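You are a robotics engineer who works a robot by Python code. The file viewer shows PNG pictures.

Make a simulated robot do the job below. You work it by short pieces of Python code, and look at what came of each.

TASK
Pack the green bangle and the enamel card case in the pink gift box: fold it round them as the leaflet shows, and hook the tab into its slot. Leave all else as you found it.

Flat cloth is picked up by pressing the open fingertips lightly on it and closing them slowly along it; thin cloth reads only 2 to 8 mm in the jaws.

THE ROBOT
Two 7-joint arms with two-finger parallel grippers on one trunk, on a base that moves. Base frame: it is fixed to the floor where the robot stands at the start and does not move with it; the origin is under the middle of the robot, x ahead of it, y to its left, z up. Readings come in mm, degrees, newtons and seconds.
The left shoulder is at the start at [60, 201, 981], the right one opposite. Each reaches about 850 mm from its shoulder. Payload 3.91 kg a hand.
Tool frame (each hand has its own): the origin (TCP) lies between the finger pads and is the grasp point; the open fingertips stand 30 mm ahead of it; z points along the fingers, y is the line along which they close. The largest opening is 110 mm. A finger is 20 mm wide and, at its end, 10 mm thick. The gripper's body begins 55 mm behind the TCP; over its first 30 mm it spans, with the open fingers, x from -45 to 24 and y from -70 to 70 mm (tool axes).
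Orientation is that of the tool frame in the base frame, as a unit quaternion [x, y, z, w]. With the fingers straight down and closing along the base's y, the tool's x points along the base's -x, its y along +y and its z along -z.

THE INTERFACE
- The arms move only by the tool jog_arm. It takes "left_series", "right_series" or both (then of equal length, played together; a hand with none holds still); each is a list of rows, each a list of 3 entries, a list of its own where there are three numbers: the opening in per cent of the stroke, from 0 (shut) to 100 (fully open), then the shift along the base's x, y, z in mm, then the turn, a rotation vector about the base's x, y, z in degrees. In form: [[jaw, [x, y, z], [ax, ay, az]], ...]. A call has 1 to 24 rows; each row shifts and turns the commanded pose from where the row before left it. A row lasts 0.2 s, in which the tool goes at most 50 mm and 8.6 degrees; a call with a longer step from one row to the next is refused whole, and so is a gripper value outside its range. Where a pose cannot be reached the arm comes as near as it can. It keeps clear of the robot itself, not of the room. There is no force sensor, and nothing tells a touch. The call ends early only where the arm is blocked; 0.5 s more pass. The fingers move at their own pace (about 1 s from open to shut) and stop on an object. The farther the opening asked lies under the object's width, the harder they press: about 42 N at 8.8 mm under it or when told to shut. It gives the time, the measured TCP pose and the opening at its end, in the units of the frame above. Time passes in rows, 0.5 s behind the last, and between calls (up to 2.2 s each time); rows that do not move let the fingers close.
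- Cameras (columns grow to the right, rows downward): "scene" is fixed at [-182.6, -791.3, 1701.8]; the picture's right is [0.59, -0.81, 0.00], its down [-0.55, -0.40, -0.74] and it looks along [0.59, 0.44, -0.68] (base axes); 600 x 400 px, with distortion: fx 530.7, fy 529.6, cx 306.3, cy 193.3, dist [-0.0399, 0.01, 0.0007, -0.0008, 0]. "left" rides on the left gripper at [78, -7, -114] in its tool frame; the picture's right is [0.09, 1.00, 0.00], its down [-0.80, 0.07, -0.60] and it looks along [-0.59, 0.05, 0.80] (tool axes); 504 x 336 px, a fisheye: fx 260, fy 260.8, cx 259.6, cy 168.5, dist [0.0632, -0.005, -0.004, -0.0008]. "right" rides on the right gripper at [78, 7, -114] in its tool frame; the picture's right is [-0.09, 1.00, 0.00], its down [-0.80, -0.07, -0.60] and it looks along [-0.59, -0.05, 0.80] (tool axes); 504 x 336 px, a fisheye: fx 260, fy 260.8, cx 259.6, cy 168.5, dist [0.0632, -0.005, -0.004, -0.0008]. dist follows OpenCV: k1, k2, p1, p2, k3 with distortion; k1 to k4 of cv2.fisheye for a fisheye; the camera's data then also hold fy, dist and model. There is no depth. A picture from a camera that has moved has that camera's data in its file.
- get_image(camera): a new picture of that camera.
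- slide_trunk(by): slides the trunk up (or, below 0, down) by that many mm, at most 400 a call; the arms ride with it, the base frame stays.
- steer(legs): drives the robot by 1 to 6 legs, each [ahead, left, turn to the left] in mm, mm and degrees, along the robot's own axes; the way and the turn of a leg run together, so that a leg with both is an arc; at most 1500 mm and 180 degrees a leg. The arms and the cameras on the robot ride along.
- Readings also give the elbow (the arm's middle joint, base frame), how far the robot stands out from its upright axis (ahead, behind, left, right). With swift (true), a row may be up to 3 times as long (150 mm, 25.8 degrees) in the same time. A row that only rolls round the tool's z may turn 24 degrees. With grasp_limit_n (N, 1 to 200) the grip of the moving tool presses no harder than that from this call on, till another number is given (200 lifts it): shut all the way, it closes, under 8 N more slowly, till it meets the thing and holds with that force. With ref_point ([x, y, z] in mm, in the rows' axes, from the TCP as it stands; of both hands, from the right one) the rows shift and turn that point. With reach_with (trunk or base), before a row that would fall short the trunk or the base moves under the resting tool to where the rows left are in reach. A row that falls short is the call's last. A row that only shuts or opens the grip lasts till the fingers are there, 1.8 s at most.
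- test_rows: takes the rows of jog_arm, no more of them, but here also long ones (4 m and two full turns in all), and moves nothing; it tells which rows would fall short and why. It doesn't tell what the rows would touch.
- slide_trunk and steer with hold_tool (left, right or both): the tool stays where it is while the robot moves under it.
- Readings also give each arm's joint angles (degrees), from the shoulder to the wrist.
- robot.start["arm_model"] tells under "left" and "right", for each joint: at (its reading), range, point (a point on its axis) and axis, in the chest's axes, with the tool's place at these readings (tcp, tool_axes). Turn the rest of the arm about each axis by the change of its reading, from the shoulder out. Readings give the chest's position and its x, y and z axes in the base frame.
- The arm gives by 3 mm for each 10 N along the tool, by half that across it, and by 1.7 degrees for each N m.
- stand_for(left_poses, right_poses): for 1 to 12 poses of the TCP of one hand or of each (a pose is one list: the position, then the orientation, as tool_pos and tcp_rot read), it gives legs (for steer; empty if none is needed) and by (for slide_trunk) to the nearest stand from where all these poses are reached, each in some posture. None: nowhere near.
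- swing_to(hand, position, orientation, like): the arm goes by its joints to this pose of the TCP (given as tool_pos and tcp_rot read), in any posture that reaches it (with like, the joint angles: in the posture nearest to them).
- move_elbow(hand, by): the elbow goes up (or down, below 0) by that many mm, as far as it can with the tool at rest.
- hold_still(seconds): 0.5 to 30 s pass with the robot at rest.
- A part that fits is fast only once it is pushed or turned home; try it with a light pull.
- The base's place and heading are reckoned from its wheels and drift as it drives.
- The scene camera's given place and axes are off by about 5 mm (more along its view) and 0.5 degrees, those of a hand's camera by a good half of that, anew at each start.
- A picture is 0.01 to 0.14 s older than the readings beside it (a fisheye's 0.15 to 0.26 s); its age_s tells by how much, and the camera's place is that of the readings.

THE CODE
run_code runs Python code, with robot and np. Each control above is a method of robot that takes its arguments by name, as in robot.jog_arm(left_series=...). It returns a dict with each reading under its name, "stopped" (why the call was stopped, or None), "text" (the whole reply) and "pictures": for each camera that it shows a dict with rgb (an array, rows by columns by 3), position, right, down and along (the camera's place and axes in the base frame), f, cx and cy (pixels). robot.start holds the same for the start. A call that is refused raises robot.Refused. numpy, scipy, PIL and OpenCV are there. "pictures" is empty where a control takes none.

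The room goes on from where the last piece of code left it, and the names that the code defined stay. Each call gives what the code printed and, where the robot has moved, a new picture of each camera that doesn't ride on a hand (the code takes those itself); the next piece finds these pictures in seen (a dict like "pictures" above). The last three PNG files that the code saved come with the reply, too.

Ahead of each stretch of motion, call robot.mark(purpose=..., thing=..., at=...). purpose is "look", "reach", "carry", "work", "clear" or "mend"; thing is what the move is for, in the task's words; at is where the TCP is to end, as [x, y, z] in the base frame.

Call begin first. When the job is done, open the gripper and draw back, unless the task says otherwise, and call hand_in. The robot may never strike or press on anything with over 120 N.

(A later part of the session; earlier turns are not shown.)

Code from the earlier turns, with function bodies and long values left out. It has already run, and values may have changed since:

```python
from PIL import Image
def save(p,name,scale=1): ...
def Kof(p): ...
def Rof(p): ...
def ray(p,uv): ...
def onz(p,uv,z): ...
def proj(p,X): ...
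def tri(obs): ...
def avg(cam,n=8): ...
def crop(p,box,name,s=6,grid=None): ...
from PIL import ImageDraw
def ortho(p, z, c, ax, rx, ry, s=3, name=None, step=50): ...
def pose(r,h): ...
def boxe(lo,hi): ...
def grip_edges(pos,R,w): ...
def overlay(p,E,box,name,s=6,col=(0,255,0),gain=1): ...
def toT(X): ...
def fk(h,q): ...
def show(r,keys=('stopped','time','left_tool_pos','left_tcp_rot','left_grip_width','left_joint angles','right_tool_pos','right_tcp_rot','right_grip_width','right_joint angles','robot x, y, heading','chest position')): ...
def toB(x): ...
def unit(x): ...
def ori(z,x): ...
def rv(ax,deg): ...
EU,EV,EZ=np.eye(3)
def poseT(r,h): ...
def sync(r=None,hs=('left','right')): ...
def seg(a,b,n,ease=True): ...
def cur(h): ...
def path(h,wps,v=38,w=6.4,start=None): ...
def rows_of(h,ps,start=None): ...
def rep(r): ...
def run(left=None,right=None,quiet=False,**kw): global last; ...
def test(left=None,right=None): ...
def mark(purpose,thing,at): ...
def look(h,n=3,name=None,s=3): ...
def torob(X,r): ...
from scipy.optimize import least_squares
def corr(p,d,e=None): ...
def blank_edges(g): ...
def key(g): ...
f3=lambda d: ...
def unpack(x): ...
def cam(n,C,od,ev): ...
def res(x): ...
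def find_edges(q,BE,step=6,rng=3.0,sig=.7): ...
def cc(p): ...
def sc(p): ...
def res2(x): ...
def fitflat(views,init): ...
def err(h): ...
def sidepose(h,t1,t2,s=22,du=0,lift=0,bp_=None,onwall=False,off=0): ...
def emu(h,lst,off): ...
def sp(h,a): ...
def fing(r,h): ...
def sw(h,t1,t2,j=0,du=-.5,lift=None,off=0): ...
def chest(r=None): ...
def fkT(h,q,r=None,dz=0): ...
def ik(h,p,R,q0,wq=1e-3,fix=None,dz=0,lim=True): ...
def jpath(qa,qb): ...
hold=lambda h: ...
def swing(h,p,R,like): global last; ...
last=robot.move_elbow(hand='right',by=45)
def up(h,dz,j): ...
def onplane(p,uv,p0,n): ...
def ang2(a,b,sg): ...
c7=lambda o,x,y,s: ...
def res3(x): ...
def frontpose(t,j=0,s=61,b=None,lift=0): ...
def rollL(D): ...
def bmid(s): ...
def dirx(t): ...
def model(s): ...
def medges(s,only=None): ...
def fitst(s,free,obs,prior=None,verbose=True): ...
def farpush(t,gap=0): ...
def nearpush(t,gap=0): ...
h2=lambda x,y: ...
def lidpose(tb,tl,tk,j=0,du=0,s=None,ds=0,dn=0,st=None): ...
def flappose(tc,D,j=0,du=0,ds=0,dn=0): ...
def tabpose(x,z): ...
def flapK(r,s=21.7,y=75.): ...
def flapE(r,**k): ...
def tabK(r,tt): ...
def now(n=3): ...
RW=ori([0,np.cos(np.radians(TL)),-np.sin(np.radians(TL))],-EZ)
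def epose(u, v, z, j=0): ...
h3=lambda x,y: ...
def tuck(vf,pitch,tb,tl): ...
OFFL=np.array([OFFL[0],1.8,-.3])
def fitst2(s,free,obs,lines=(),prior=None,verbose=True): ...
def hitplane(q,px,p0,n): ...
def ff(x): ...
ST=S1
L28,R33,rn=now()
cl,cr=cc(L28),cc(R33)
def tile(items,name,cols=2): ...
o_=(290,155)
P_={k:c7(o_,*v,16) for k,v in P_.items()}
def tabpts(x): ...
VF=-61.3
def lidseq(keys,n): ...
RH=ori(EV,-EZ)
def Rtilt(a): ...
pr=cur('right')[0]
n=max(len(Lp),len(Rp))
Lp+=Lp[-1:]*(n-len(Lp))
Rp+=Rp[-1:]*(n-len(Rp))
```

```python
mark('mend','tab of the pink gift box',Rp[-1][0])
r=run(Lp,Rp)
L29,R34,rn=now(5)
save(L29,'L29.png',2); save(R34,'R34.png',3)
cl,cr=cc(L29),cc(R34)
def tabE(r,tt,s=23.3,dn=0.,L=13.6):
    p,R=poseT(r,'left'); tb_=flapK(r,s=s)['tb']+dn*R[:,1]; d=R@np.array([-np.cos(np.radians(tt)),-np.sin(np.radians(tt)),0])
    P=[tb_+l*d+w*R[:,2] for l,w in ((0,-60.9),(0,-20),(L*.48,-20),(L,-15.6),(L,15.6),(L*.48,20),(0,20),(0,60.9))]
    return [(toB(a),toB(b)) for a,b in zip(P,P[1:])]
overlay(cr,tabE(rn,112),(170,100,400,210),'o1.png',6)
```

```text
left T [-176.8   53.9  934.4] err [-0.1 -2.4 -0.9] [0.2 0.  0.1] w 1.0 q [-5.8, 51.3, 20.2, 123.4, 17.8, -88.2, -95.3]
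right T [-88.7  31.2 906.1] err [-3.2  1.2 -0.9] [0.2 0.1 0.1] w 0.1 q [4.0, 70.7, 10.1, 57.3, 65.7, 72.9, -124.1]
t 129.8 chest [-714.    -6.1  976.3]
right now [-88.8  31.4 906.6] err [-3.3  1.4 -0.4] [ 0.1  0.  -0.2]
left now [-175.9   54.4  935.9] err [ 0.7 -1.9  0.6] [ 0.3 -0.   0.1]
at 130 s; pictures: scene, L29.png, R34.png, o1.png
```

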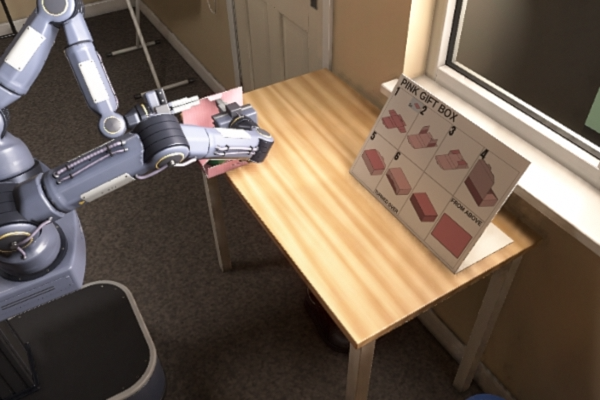

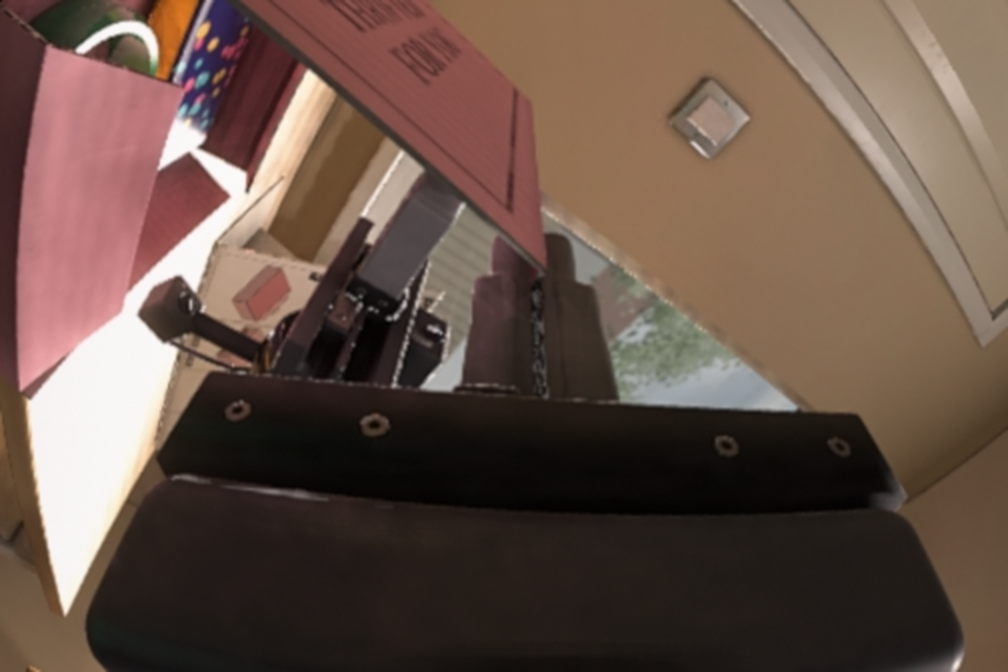

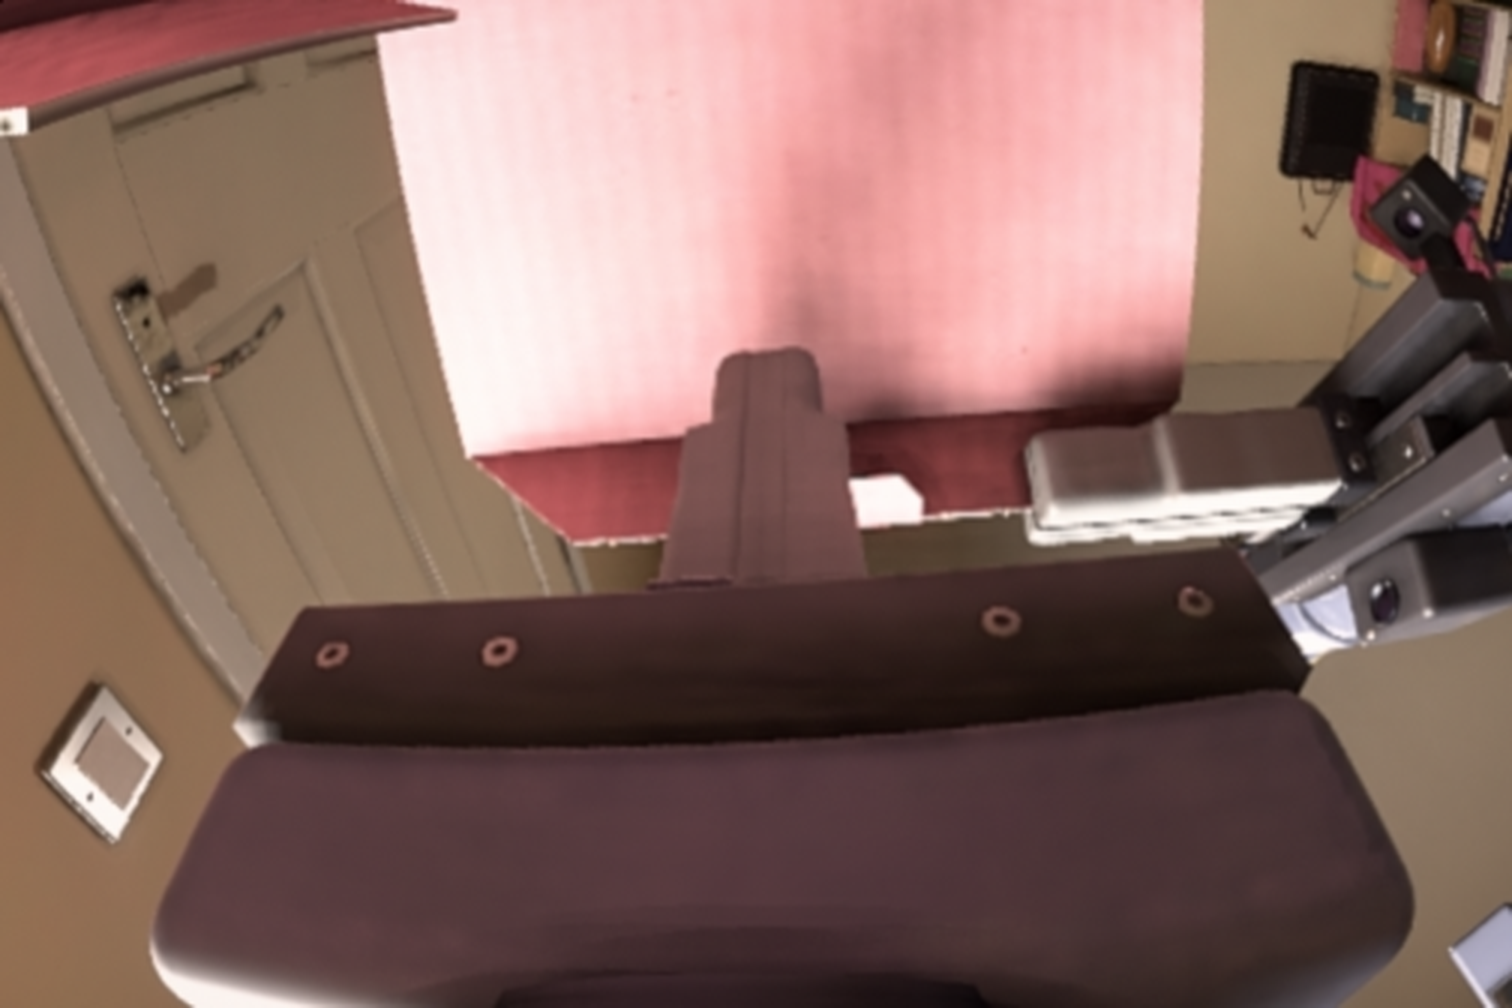

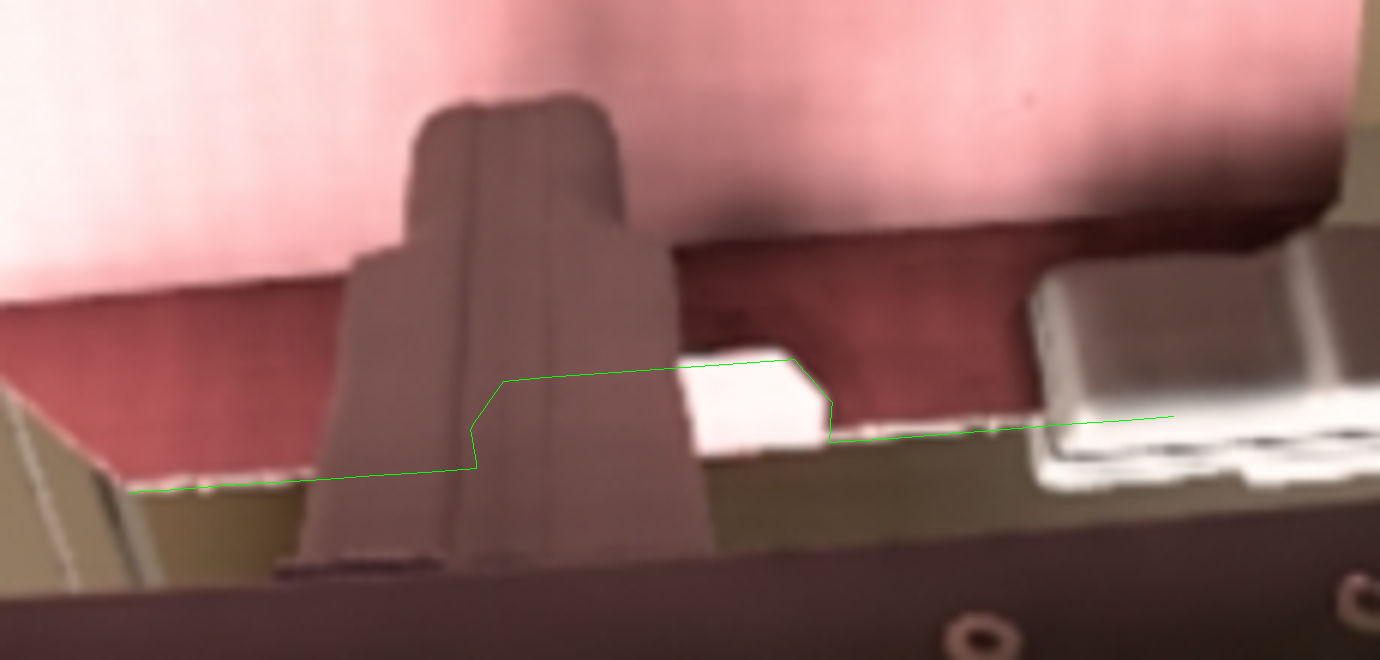

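```python
pr=cur('right')[0].copy(); PR0=pr
Rp=[(pr+np.array(d),RH,0) for d in ([0,0,5.5],[0,-5,7.6],[0,-10,9.8],[0,-13,13.1],[0,-13,13.1])]
mark('mend','tab of the pink gift box',Rp[-1][0])
r=run(None,Rp)
L30,R35,rn35=now(4)
Rp=[(pr+np.array(d),RH,0) for d in ([0,-13,8],[0,-13,3])]
r=run(None,Rp)
L31,R36,rn=now(6)
box=(240,135,340,195)
tile([(cc(R35),tabE(rn35,62),box,7,1),(cc(R35),[],box,7,1),(cc(R36),tabE(rn,85),box,7,1),(cc(R36),[],box,7,1)],'t1.png')
```

```text
left T [-176.5   54.2  934.6] err [ 0.1 -2.  -0.7] [ 0.2 -0.2  0.1] w 1.0 q [-5.8, 51.4, 20.1, 123.3, 17.7, -88.4, -95.2]
right T [-87.6  18.  919.7] err [-2.1  1.  -0.4] [-0.   0.1  0. ] w 0.1 q [4.8, 68.7, 10.0, 57.8, 65.0, 74.0, -122.8]
t 131.0 chest [-714.    -6.2  976.3]
right now [-88.4  17.8 919.9] err [-2.9  0.8 -0.2] [ 0.1  0.  -0.2]
left now [-177.6   52.   935. ] err [-0.9 -4.3 -0.3] [ 0.2 -0.1  0.3]
left T [-176.9   53.8  934.5] err [-0.2 -2.5 -0.8] [0.2 0.  0.1] w 1.0 q [-5.8, 51.3, 20.2, 123.4, 17.8, -88.3, -95.3]
right T [-87.9  17.1 910.4] err [-2.4  0.1  0.4] [ 0.1  0.1 -0.2] w 0.1 q [5.1, 69.9, 10.1, 57.4, 64.9, 74.0, -123.6]
t 132.0 chest [-713.8   -6.2  976.3]
right now [-88.1  18.3 909.8] err [-2.6  1.3 -0.2] [ 0.1  0.2 -0.2]
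left now [-176.3   52.3  935.7] err [ 0.4 -4.   0.4] [0.2 0.  0.2]
at 132 s; pictures: scene, t1.png
```

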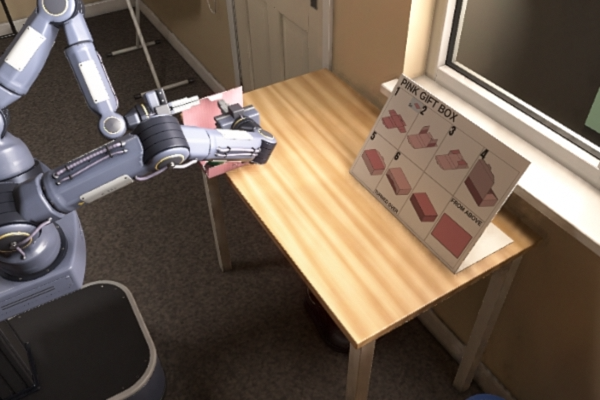

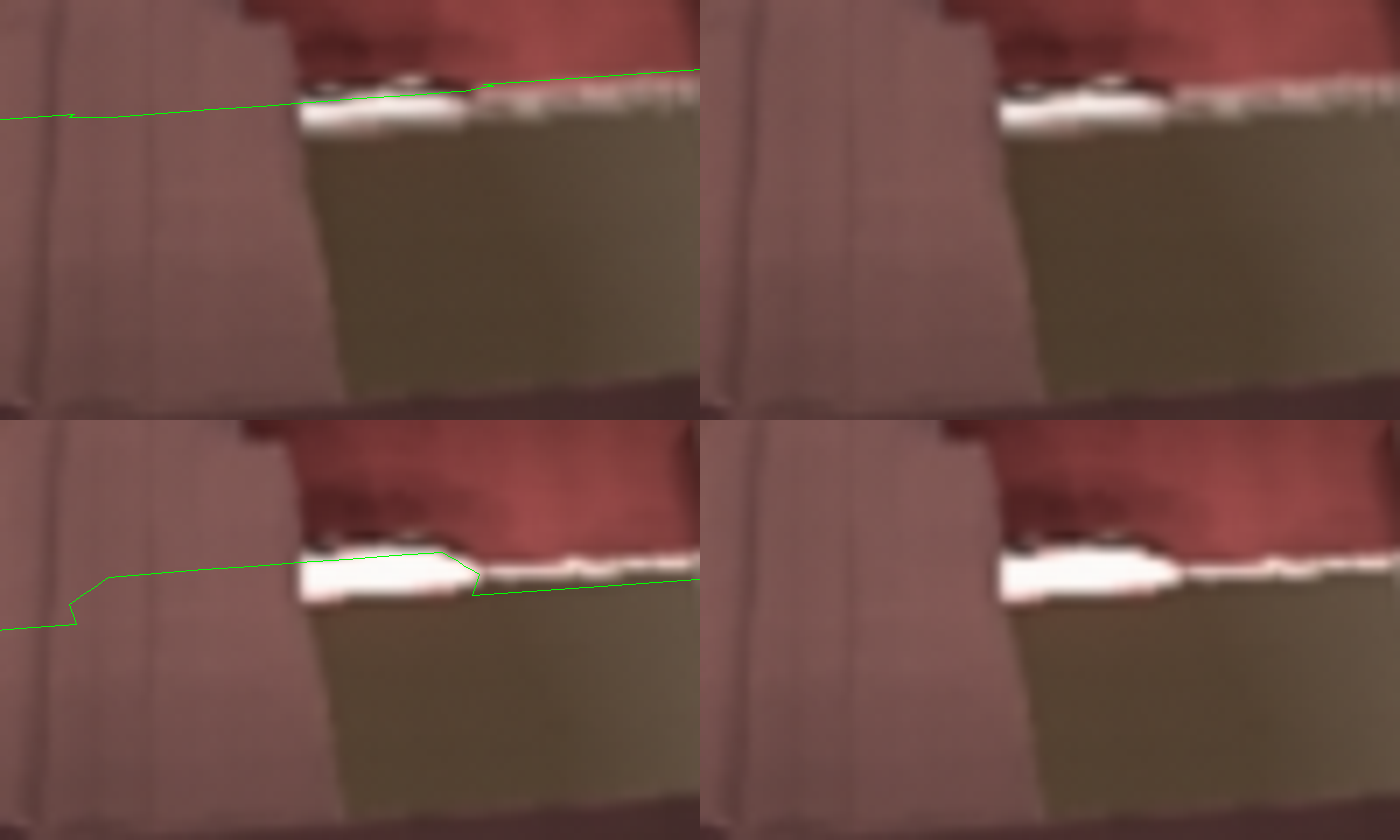

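```python
R37=look('right',12); cr=cc(R37)
def prof(q,x0,x1,y0,y1,slope=-0.062):
    from scipy.ndimage import map_coordinates
    ys=np.arange(y0,y1,.5); xs=np.arange(x0,x1+1); xm=(x0+x1)/2
    g=q['rgb'].astype(float)
    return ys,np.array([[map_coordinates(g[...,c],[y+slope*(xs-xm),xs],order=1).mean() for c in range(3)] for y in ys])
for nm,q in (('R36',R36),('R37',R37)):
    ys,a=prof(q,286,300,148,166); print(nm,dict(zip(ys,a[:,1].round())))
    ys,a=prof(q,312,336,148,162); print(nm,'edge',dict(zip(ys,a[:,1].round())))
tile([(cc(R36),[],box,7,.7),(cr,[],box,7,.7)],'t1.png')
```

```text
R36 {148.0: 41.0, 148.5: 42.0, 149.0: 44.0, 149.5: 47.0, 150.0: 50.0, 150.5: 53.0, 151.0: 56.0, 151.5: 67.0, 152.0: 79.0, 152.5: 103.0, 153.0: 141.0, 153.5: 178.0, 154.0: 215.0, 154.5: 238.0, 155.0: 246.0, 155.5: 249.0, 156.0: 250.0, 156.5: 250.0, 157.0: 249.0, 157.5: 246.0, 158.0: 238.0, 158.5: 216.0, 159.0: 185.0, 159.5: 146.0, 160.0: 106.0, 160.5: 80.0, 161.0: 67.0, 161.5: 63.0, 162.0: 65.0, 162.5: 67.0, 163.0: 67.0, 163.5: 67.0, 164.0: 67.0, 164.5: 67.0, 165.0: 67.0, 165.5: 67.0}
R36 edge {148.0: 69.0, 148.5: 69.0, 149.0: 69.0, 149.5: 70.0, 150.0: 70.0, 150.5: 70.0, 151.0: 69.0, 151.5: 69.0, 152.0: 68.0, 152.5: 68.0, 153.0: 70.0, 153.5: 79.0, 154.0: 100.0, 154.5: 128.0, 155.0: 159.0, 155.5: 179.0, 156.0: 167.0, 156.5: 141.0, 157.0: 114.0, 157.5: 89.0, 158.0: 77.0, 158.5: 73.0, 159.0: 73.0, 159.5: 74.0, 160.0: 75.0, 160.5: 75.0, 161.0: 75.0, 161.5: 75.0}
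R37 {148.0: 40.0, 148.5: 42.0, 149.0: 44.0, 149.5: 46.0, 150.0: 49.0, 150.5: 52.0, 151.0: 55.0, 151.5: 66.0, 152.0: 78.0, 152.5: 102.0, 153.0: 140.0, 153.5: 176.0, 154.0: 213.0, 154.5: 236.0, 155.0: 246.0, 155.5: 250.0, 156.0: 251.0, 156.5: 251.0, 157.0: 250.0, 157.5: 246.0, 158.0: 236.0, 158.5: 214.0, 159.0: 183.0, 159.5: 144.0, 160.0: 105.0, 160.5: 79.0, 161.0: 66.0, 161.5: 62.0, 162.0: 64.0, 162.5: 66.0, 163.0: 66.0, 163.5: 67.0, 164.0: 66.0, 164.5: 66.0, 165.0: 66.0, 165.5: 66.0}
R37 edge {148.0: 68.0, 148.5: 68.0, 149.0: 69.0, 149.5: 69.0, 150.0: 69.0, 150.5: 69.0, 151.0: 69.0, 151.5: 68.0, 152.0: 67.0, 152.5: 67.0, 153.0: 69.0, 153.5: 78.0, 154.0: 99.0, 154.5: 127.0, 155.0: 158.0, 155.5: 177.0, 156.0: 165.0, 156.5: 140.0, 157.0: 113.0, 157.5: 88.0, 158.0: 76.0, 158.5: 72.0, 159.0: 72.0, 159.5: 73.0, 160.0: 74.0, 160.5: 74.0, 161.0: 74.0, 161.5: 74.0}
at 132 s; pictures: t1.png
```

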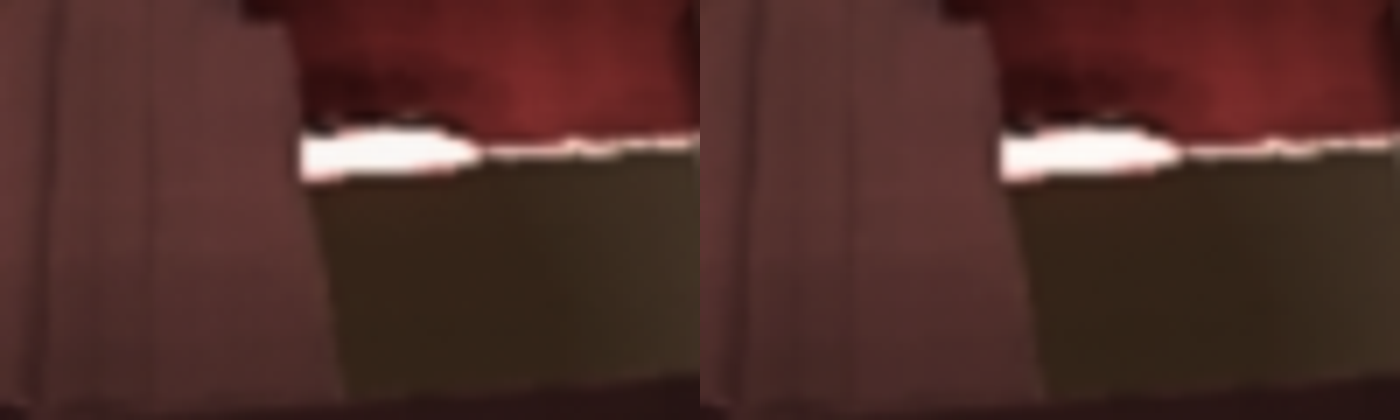

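```python
pr=cur('right')[0].copy(); print(pr)
Rp=[(pr+np.array(d),RH,0) for d in ([0,-11,2],[0,-13,11],[0,-6,11.5],[0,1.5,11.5],[0,1.5,11.5])]
mark('mend','tab of the pink gift box',Rp[-1][0])
r=run(None,Rp)
L32,R38,rn38=now(5)
Rp=[(pr+np.array(d),RH,0) for d in ([0,-5,11.5],[0,-14,10])]
r=run(None,Rp)
L33,R39,rn=now(6)
box=(240,115,340,185)
tile([(cc(R38),tabE(rn38,115),box,7,1),(cc(R38),[],box,7,1),(cc(R39),tabE(rn,98),box,7,1),(cc(R39),[],box,7,1)],'t1.png')
def tabmeas(q,r):
    ys,a=prof(q,286,294,115,185); g=a[:,1]; hi=g.max(); w=np.where(g>(hi+60)/2)[0]
    y0=np.interp((hi+60)/2,g[w[0]-1:w[0]+1],ys[w[0]-1:w[0]+1]); y1=np.interp((hi+60)/2,g[w[-1]:w[-1]+2][::-1],ys[w[-1]:w[-1]+2][::-1])
    c=cc(q); p,R=poseT(r,'left'); tb_=flapK(r,s=23.3)['tb']-10*R[:,2]; T=np.arange(60,135,1.); e=[]
    for tt in T:
        d=R@np.array([-np.cos(np.radians(tt)),-np.sin(np.radians(tt)),0]); P=proj(c,[toB(tb_),toB(tb_+13.8*d)]); e.append(P[0,1]-P[1,1])
    return round(y1-y0,1),round(hi),round(np.interp(y1-y0-.8,e,T),1)
for q,r_ in ((R34,R34['r']),(R35,rn35),(R36,R36['r']),(R38,rn38),(R39,rn)): print(tabmeas(q,r_))
```

```text
[-85.5  17.  910. ]
left T [-176.9   54.1  934.7] err [-0.2 -2.2 -0.6] [ 0.2 -0.1  0.3] w 1.0 q [-5.9, 51.3, 20.2, 123.4, 18.0, -88.5, -95.3]
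right T [-87.6  18.8 921.2] err [-2.1  0.3 -0.3] [ 0.1  0.1 -0.2] w 0.1 q [4.0, 68.6, 8.9, 57.8, 66.2, 74.3, -123.0]
t 133.3 chest [-713.9   -6.1  976.3]
right now [-88.7  20.3 920.2] err [-3.2  1.8 -1.3] [ 0.   0.  -0.2]
left now [-176.4   52.5  935.9] err [ 0.3 -3.8  0.6] [ 0.3 -0.1  0.3]
left T [-176.7   53.7  934.7] err [-0.1 -2.6 -0.6] [ 0.3 -0.2  0.1] w 1.0 q [-5.8, 51.3, 20.2, 123.4, 17.8, -88.3, -95.3]
right T [-87.2   3.5 919. ] err [-1.7  0.5 -1. ] [ 0.   0.1 -0.1] w 0.1 q [5.4, 68.2, 8.7, 57.9, 65.6, 75.6, -123.0]
t 134.3 chest [-713.9   -6.3  976.3]
right now [-87.8   3.9 919.7] err [-2.3  0.9 -0.3] [ 0.1  0.1 -0.3]
left now [-176.2   52.1  935.9] err [ 0.4 -4.2  0.6] [ 0.3 -0.   0.2]
(16.1, 248, 114.3)
(4.0, 221, 72.2)
(6.2, 249, 81.0)
(18.4, 251, 119.6)
(14.5, 250, 105.0)
at 134 s; pictures: scene, t1.png
```

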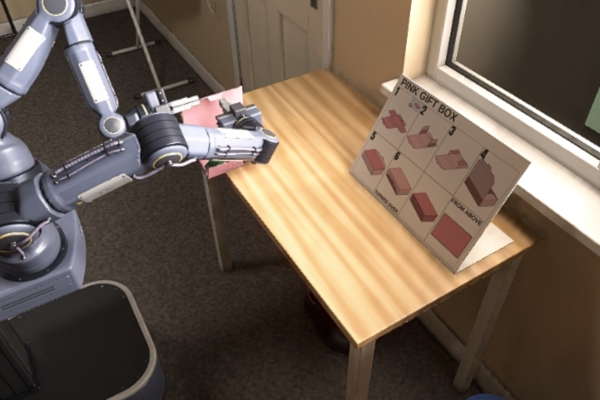

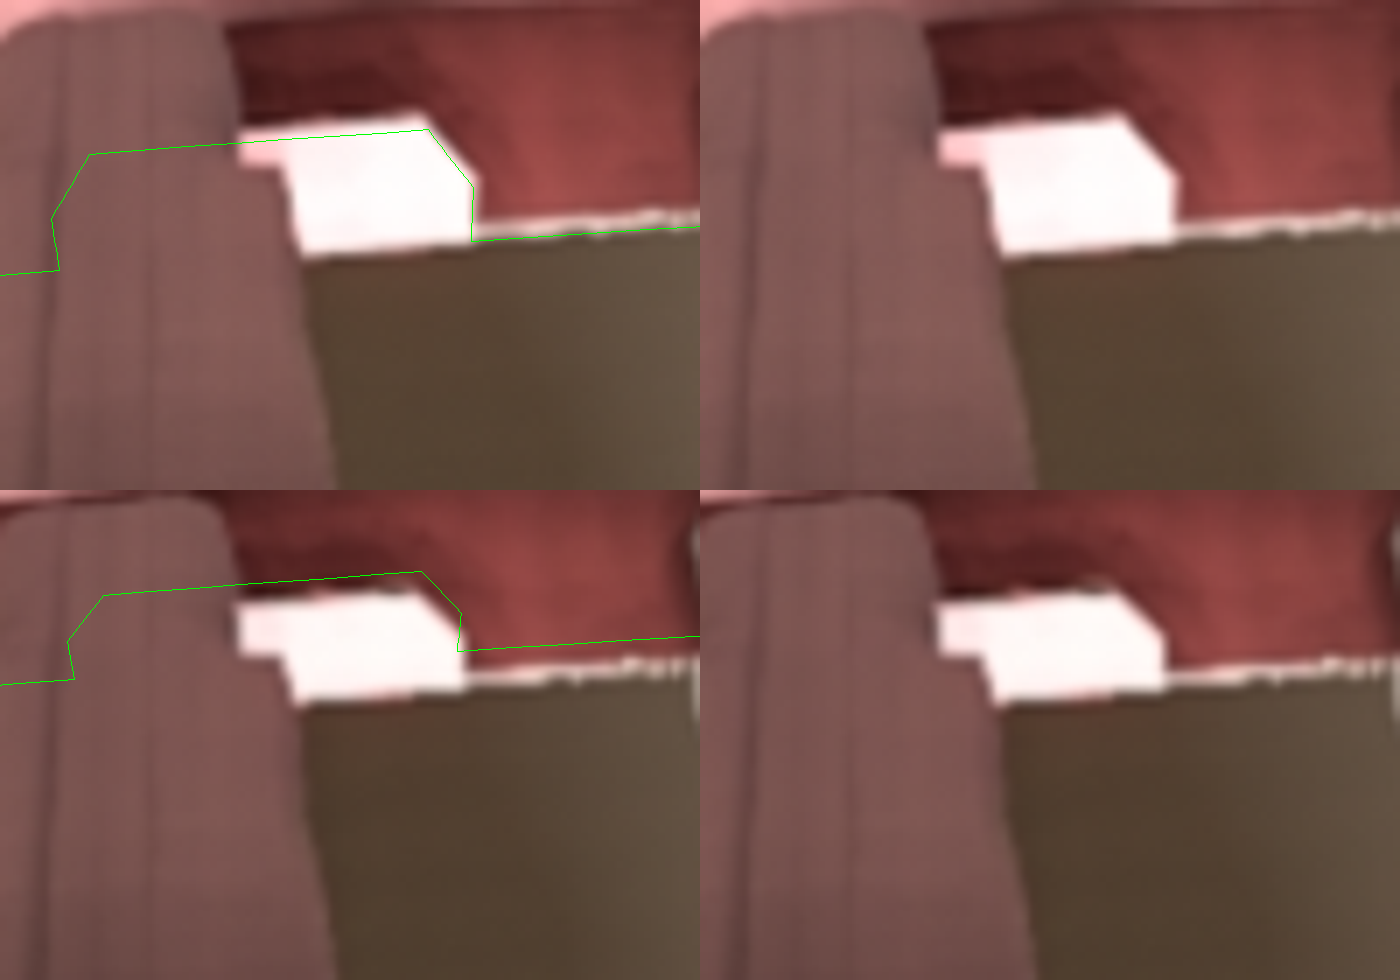

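```python
S15=avg('scene',8); cl=cc(L33); cr=cc(R39)
S2_=dict(ST,tb=52,tl=46,tk=50,tt=103,tf=68,sl=82,sr=83,fl=78)
overlay(cl,medges(S2_),(0,0,320,240),'o1.png',4,gain=1.2)
overlay(sc(S15),medges(S2_),(170,75,290,190),'o2.png',9)
overlay(cr,medges(S2_),(0,0,504,200),'o3.png',3)
```

```text
at 134 s; pictures: o1.png, o2.png, o3.png
```

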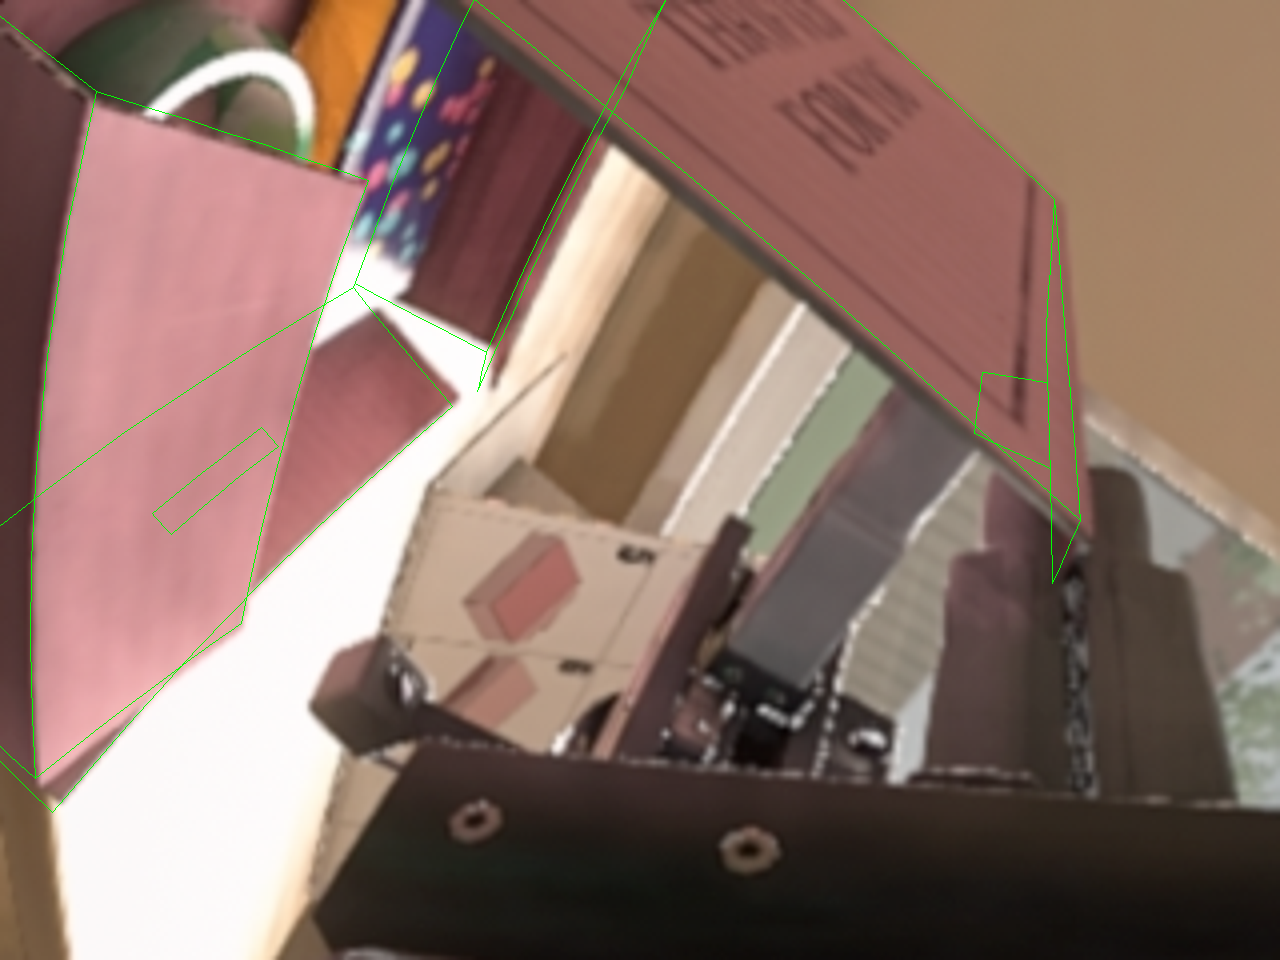

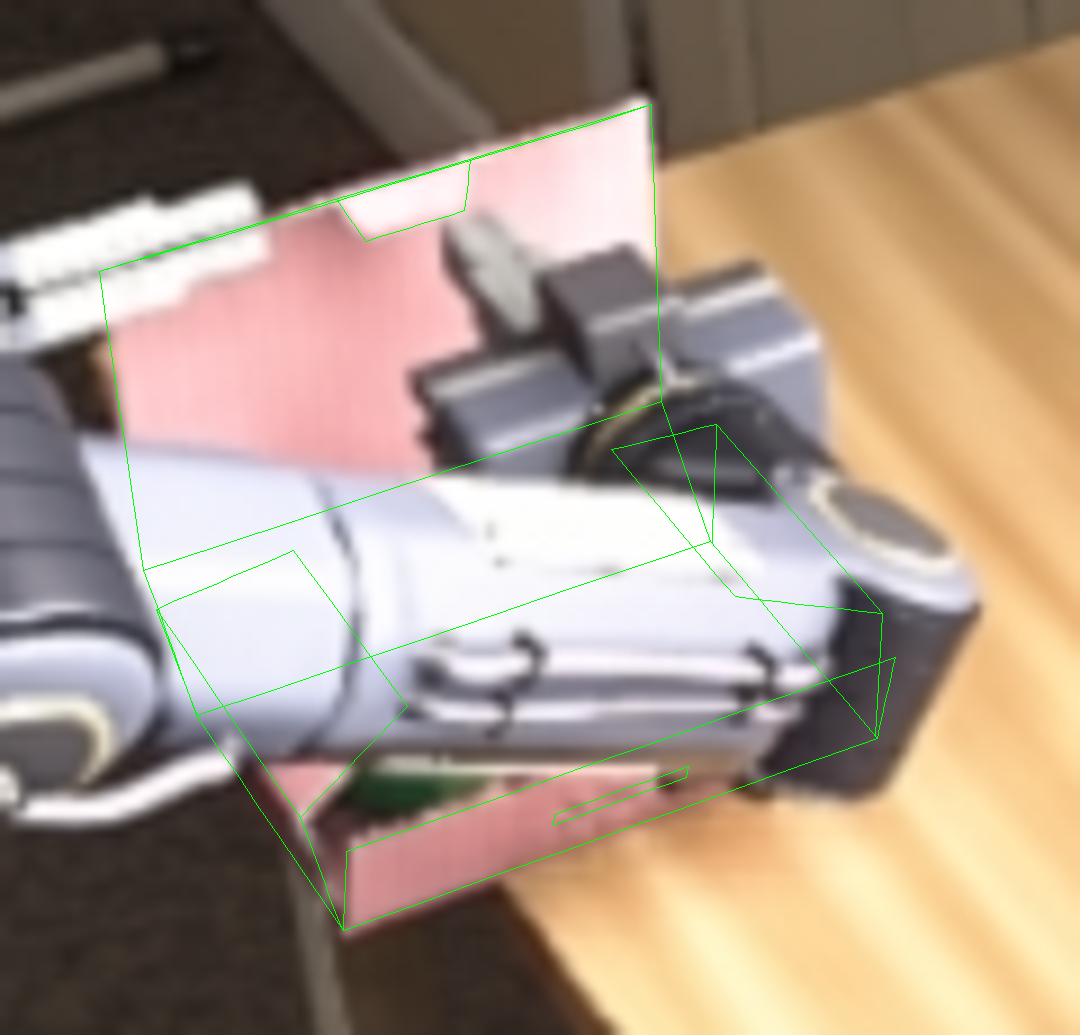

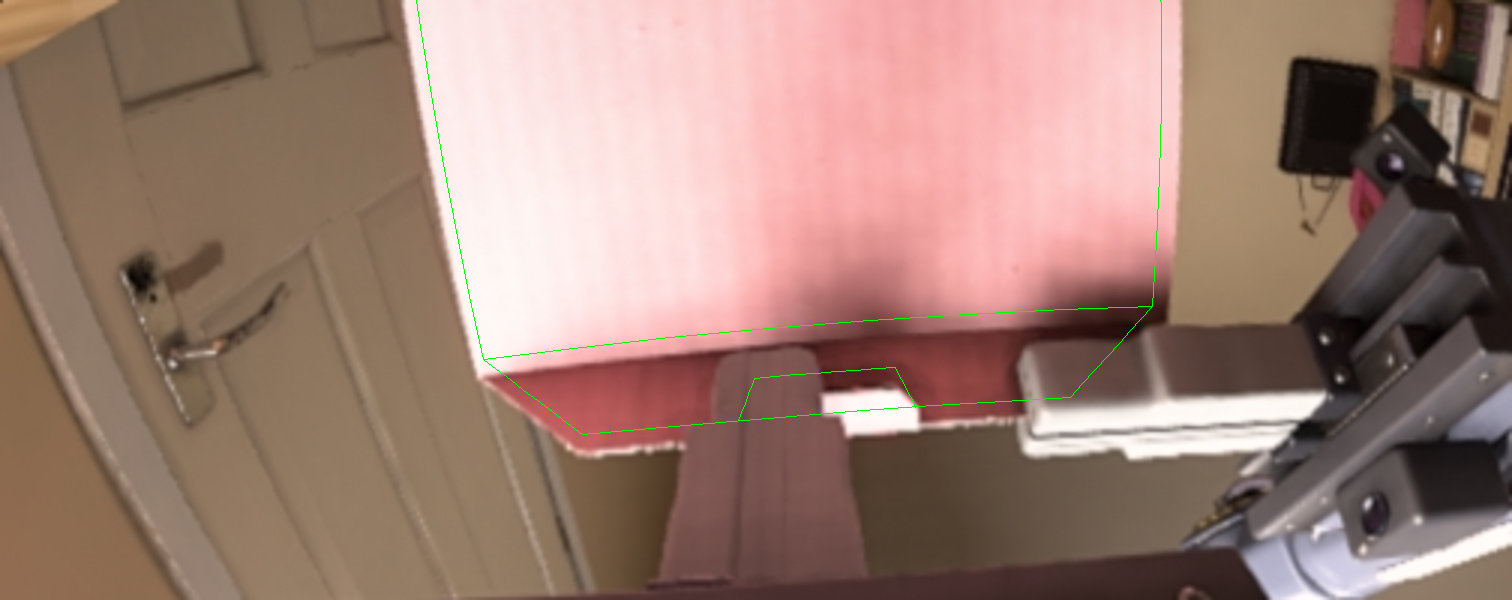

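```python
OFF2=np.array([-0.37,1.5,-1.5])
def Lpose(v,z,D,j=0,ds=0,dn=0,du=0): return flappose(np.array([-101.2,v,z])+OFF2,D,j,du,ds,dn)
Rp=path('right',[((-80,-55,906),Rtilt(4),0,2),((-66,-112,862),Rtilt(19),0,3),((-55,-122,815),Rtilt(32),0,3),((-53.3,-110,801.5),RW,0,1),((-53.3,-90.9,800.5),RW,0,3)],v=45,w=7)
Lp=hold('left')+lidseq([(52,46,148),(63,57,182),(76,70,208)],11)
a=Lp[-1]
Lp+=path('left',[Lpose(-50,853,213)+(2,),Lpose(-61.6,832,216)+(3,)],start=a)
n=max(len(Lp),len(Rp)); Lp+=Lp[-1:]*(n-len(Lp)); Rp+=Rp[-1:]*(n-len(Rp))
for a,b in zip(Lp,Rp): print(a[0].round(1),b[0].round(1))
print(max(np.linalg.norm(r[2]) for r in rows_of('left',Lp)),max(np.linalg.norm(r[2]) for r in rows_of('right',Rp)),max(np.linalg.norm(r[1]) for r in rows_of('right',Rp)))
test(Lp,Rp)
```

```text
[-176.7   56.3  935.3] [-82.8 -26.  913. ]
[-176.7   45.2  932.6] [-80. -55. 906.]
[-176.7   34.4  929.2] [-75.9 -71.6 893.2]
[-176.7   24.   925.1] [-70.1 -95.4 874.8]
[-176.7   14.1  920.2] [ -66. -112.  862.]
[-176.7    4.6  914.8] [ -62.8 -114.9  848.3]
[-176.7   -5.2  908.7] [ -58.2 -119.1  828.7]
[-176.7  -15.2  901.8] [ -55. -122.  815.]
[-176.7  -24.6  894.2] [ -53.3 -110.   801.5]
[-176.7  -33.3  885.9] [ -53.3 -104.4  801.2]
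[-176.7  -41.3  877. ] [-53.3 -96.5 800.8]
[-176.7  -48.5  867.6] [-53.3 -90.9 800.5]
[-176.7  -58.1  853.2] [-53.3 -90.9 800.5]
[-176.7  -67.6  838.8] [-53.3 -90.9 800.5]
[-176.7  -70.8  832.4] [-53.3 -90.9 800.5]
[-176.7  -75.4  823.2] [-53.3 -90.9 800.5]
[-176.7  -78.6  816.8] [-53.3 -90.9 800.5]
6.182047314603795 6.249829837683583 30.564274406568202
every row is in reach
at 134 s; pictures: scene
```

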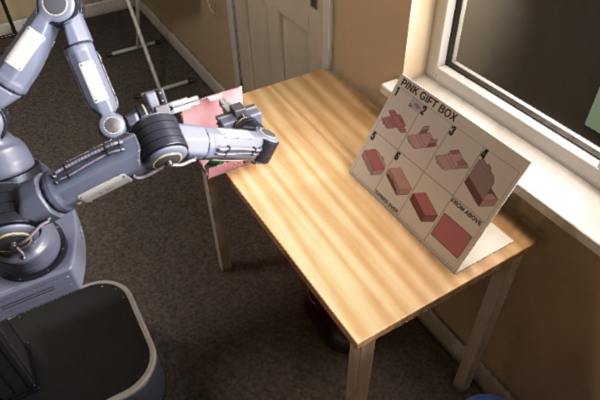

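```python
mark('work','lid of the pink gift box',Lp[13][0])
r=run(Lp[:14],Rp[:14])
L34,R40,rn=now(4)
cl,cr=cc(L34),cc(R40)
S3_=dict(ST,tb=84,tl=75.5,tk=53,tt=103,tf=90,sl=86,sr=86,fl=80)
overlay(cl,medges(S3_),(0,0,320,240),'o1.png',4,gain=1.4)
overlay(cr,medges(S3_),(150,60,504,230),'o2.png',4)
```

```text
left T [-177.7  -67.4  836.2] err [-1.   0.3 -2.6] [ 0.1 -0.   0.1] w 1.0 q [-31.5, 74.8, 5.2, 103.5, 32.4, -91.4, -148.4]
right T [-57.4 -90.8 799.6] err [-4.1  0.1 -0.9] [ 0.2 -0.1  0.1] w 0.1 q [3.1, 72.9, -9.5, 43.8, 46.0, 74.3, -113.9]
t 138.1 chest [-714.3   -6.8  977.7]
right now [-57. -89. 801.] err [-3.7  1.9  0.5] [ 0.1 -0.3 -0.1]
left now [-177.2  -69.4  836.2] err [-0.5 -1.7 -2.6] [ 0.4 -0.   0. ]
at 138 s; pictures: scene, o1.png, o2.png
```

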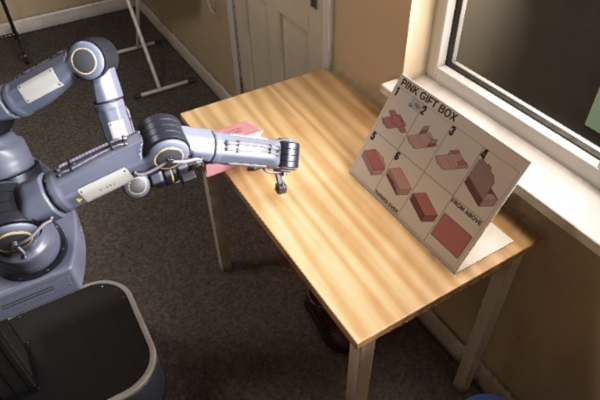

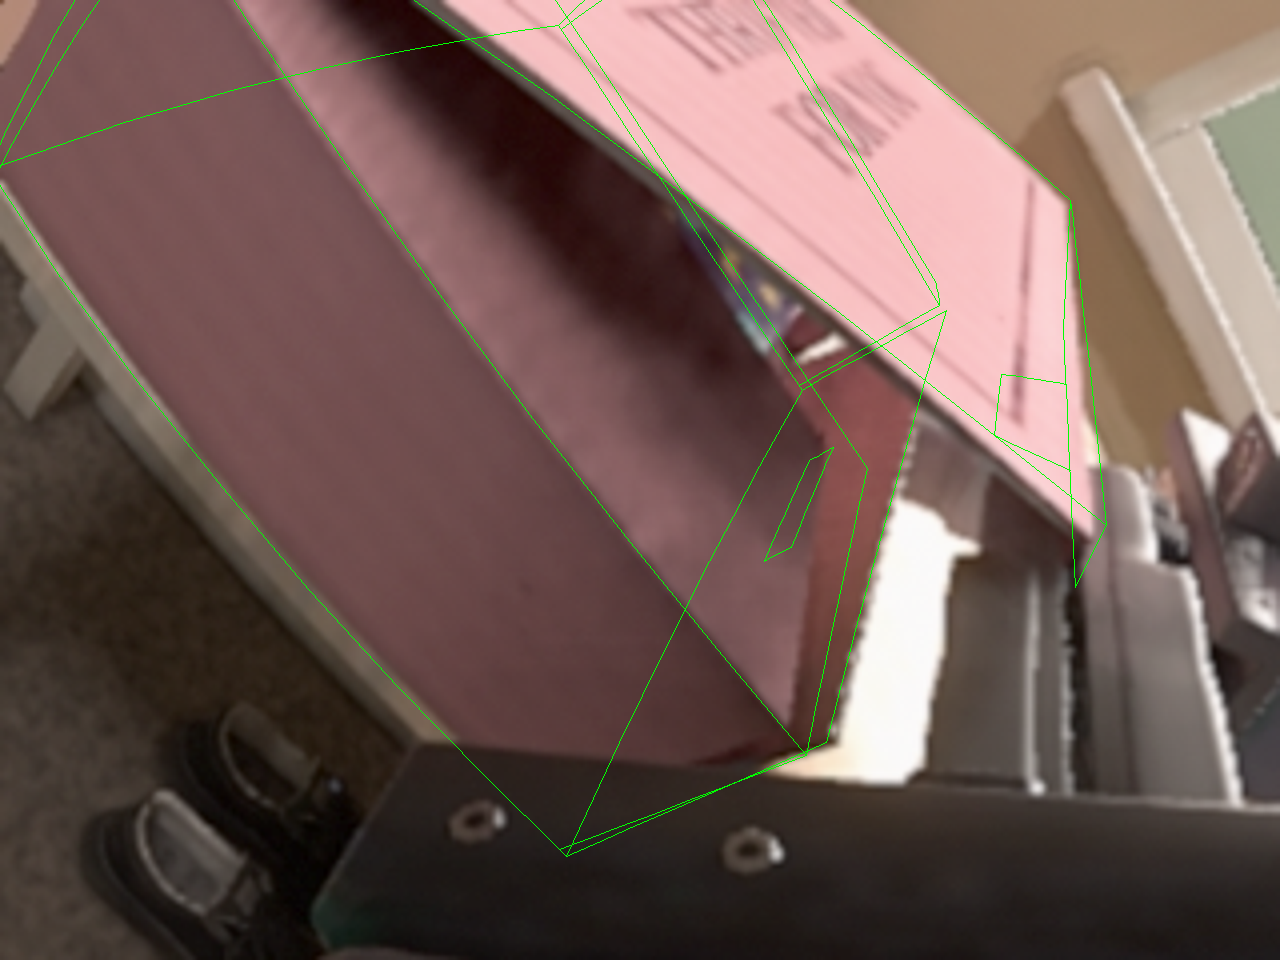

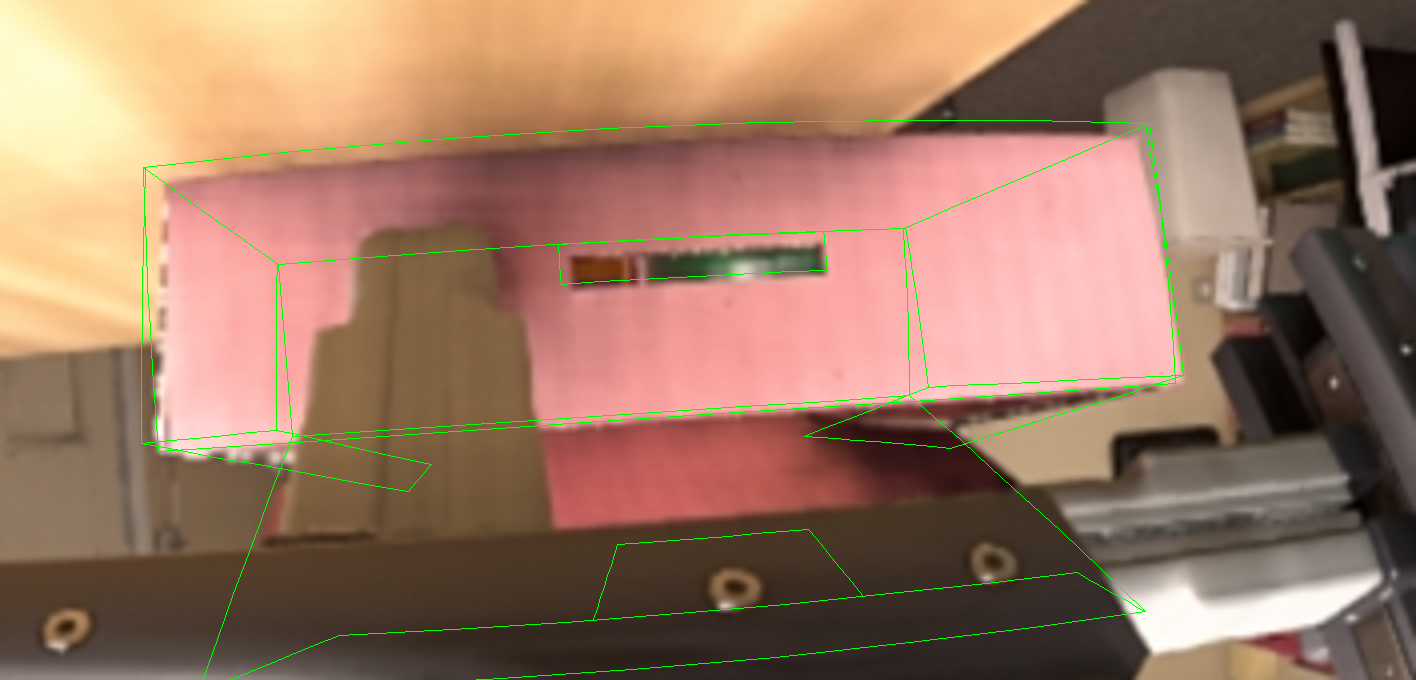

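```python
R40=look('right',10); cr=cc(R40); L34=look('left',8); cl=cc(L34)
def corners(q,pts,name,s=16,h=12,gain=1.):
    ims=[]
    for p in pts:
        x,y=int(round(p[0])),int(round(p[1])); im=overlay(q,[],(x-h,y-h,x+h,y+h),None,s,gain=gain); d=ImageDraw.Draw(im)
        cx,cy=(p[0]-(x-h)+.5)*s,(p[1]-(y-h)+.5)*s; d.ellipse([cx-3,cy-3,cx+3,cy+3],outline=(0,255,0)); ims.append(im)
    W=Image.new('RGB',(2*h*s*min(4,len(ims)),2*h*s*((len(ims)+3)//4)))
    for k,i in enumerate(ims): W.paste(i,(2*h*s*(k%4),2*h*s*(k//4)))
    W.save(name)
o_=(150,60)
PR=dict(bfR=c7(o_,166,180,4),bfL=c7(o_,1138,137,4),ftR=c7(o_,165,449,4),ftL=c7(o_,1180,380,4))
PL=dict(ftL=c7((0,0),835,738,4),e=c7((0,0),912,430,4),lL=c7((0,0),1090,540,4),lR=c7((0,0),1067,203,4))
corners(cr,list(PR.values()),'c1.png'); corners(cl,list(PL.values()),'c2.png',gain=1.4)
obs=[(cr,k,v,.7) for k,v in PR.items()]
Sa=fitst2(S3_,['u0','v0','yaw','z','tf'],obs,prior=dict(u0=10,v0=10,z=3)); K=model(Sa)
print({k:K[k].round(1) for k in('bfL','bfR','ftL','ftR')}, toT(cr['position']).round(1))
obs+= [(cl,k,PL[k],1) for k in('ftL','lL','lR')]
Sb=fitst2(S3_,['u0','v0','yaw','z','tf','tb','tl'],obs,[(cl,'ftL','ftR',PL['e'],1)],prior=dict(u0=10,v0=10,z=3)); K=model(Sb)
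print({k:K[k].round(1) for k in('bfL','bfR','ftL','ftR','lL','lR')}); print({k:v.round(1) for k,v in flapK(rn,s=23.3).items() if k in('lL','lR')})
```

```text
{'u0': (-102.0, 0.5), 'v0': (7.4, 0.8), 'yaw': (89.8, 0.8), 'z': (761.1, 0.3), 'tf': (81.3, 1.2)} res [-0.4 -0.3 -1.  -0.8  0.7  0.2  0.7  0.9]
{'bfL': array([-193.4,  -53.4,  760.8]), 'bfR': array([-11.1, -53.9, 760.8]), 'ftL': array([-193.4,  -60.9,  808.4]), 'ftR': array([-11.1, -61.5, 808.4])} [[ -65.4 -230.6  804.6]]
{'u0': (-101.6, 0.3), 'v0': (6.8, 0.7), 'yaw': (89.6, 0.3), 'z': (761.4, 0.2), 'tf': (82.2, 1.0), 'tb': (90.8, 1.0), 'tl': (70.2, 1.0)} res [-1.3  0.  -0.9 -0.4  0.3  1.2 -0.1  1.8 -2.   2.3  0.4  0.1 -1.  -0.1  0.4]
{'bfL': array([-193.2,  -53.7,  761.1]), 'bfR': array([-10.9, -54.8, 761.1]), 'ftL': array([-193.2,  -60.4,  808.8]), 'ftR': array([-10.9, -61.5, 808.8]), 'lL': array([-193.1,  -49.8,  850.8]), 'lR': array([-10.8, -51. , 850.8])}
{'lL': array([-193.2,  -49.8,  849. ]), 'lR': array([-11. , -50.8, 849.1])}
at 138 s; pictures: c1.png, c2.png
```

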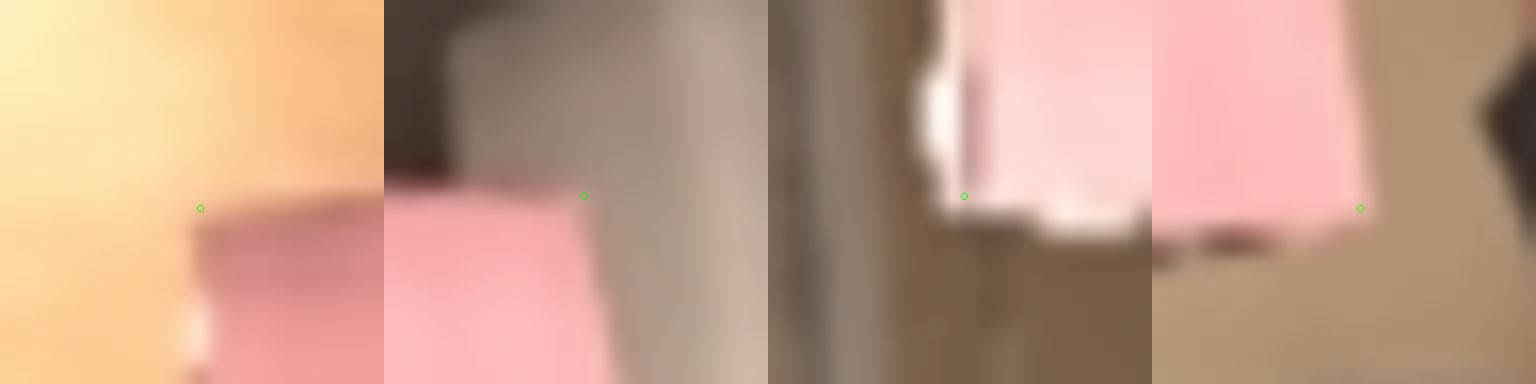

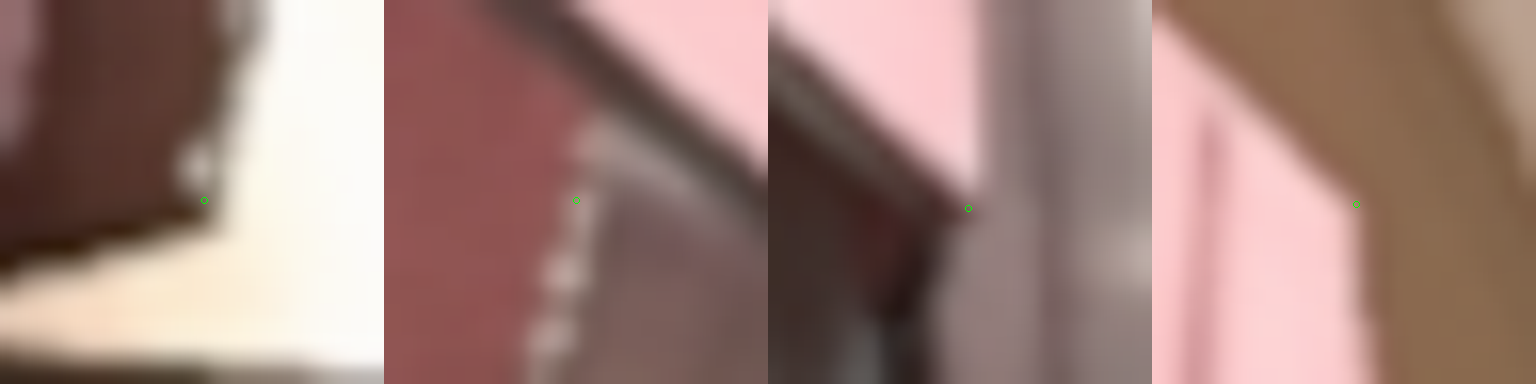

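```python
pr=cur('right')[0].copy()
Lp=path('left',[Lpose(-54,841,215)+(2,),Lpose(-59.5,832.5,216)+(2,)])
Rp=hold('right')+path('right',[(pr+[0,3.5,-3.5],RW,0,3)])
mark('work','lid of the pink gift box',Lp[-1][0])
r=run(Lp,Rp)
L35,R41,rn=now(8)
cl,cr=cc(L35),cc(R41)
overlay(cl,[],(170,60,320,210),'o1.png',7,gain=1.8)
overlay(cr,[],(170,80,490,215),'o2.png',5,gain=1.1)
```

```text
left T [-177.1  -76.6  817.1] err [-0.4 -0.1 -0.2] [-0.  -0.2  0.5] w 1.0 q [-32.6, 78.7, 4.2, 100.1, 33.4, -91.6, -150.0]
right T [-55.5 -87.4 798.9] err [-2.2 -0.   1.9] [ 0.2 -0.1  0.1] w 0.1 q [3.0, 73.3, -9.4, 43.5, 46.1, 74.1, -113.8]
t 139.1 chest [-714.4   -6.9  977.7]
right now [-55.  -87.3 797.7] err [-1.7  0.1  0.7] [ 0.3 -0.2  0. ]
left now [-175.4  -77.5  815.8] err [ 1.3 -1.  -1.5] [ 0.1 -0.2  0.6]
at 139 s; pictures: scene, o1.png, o2.png
```

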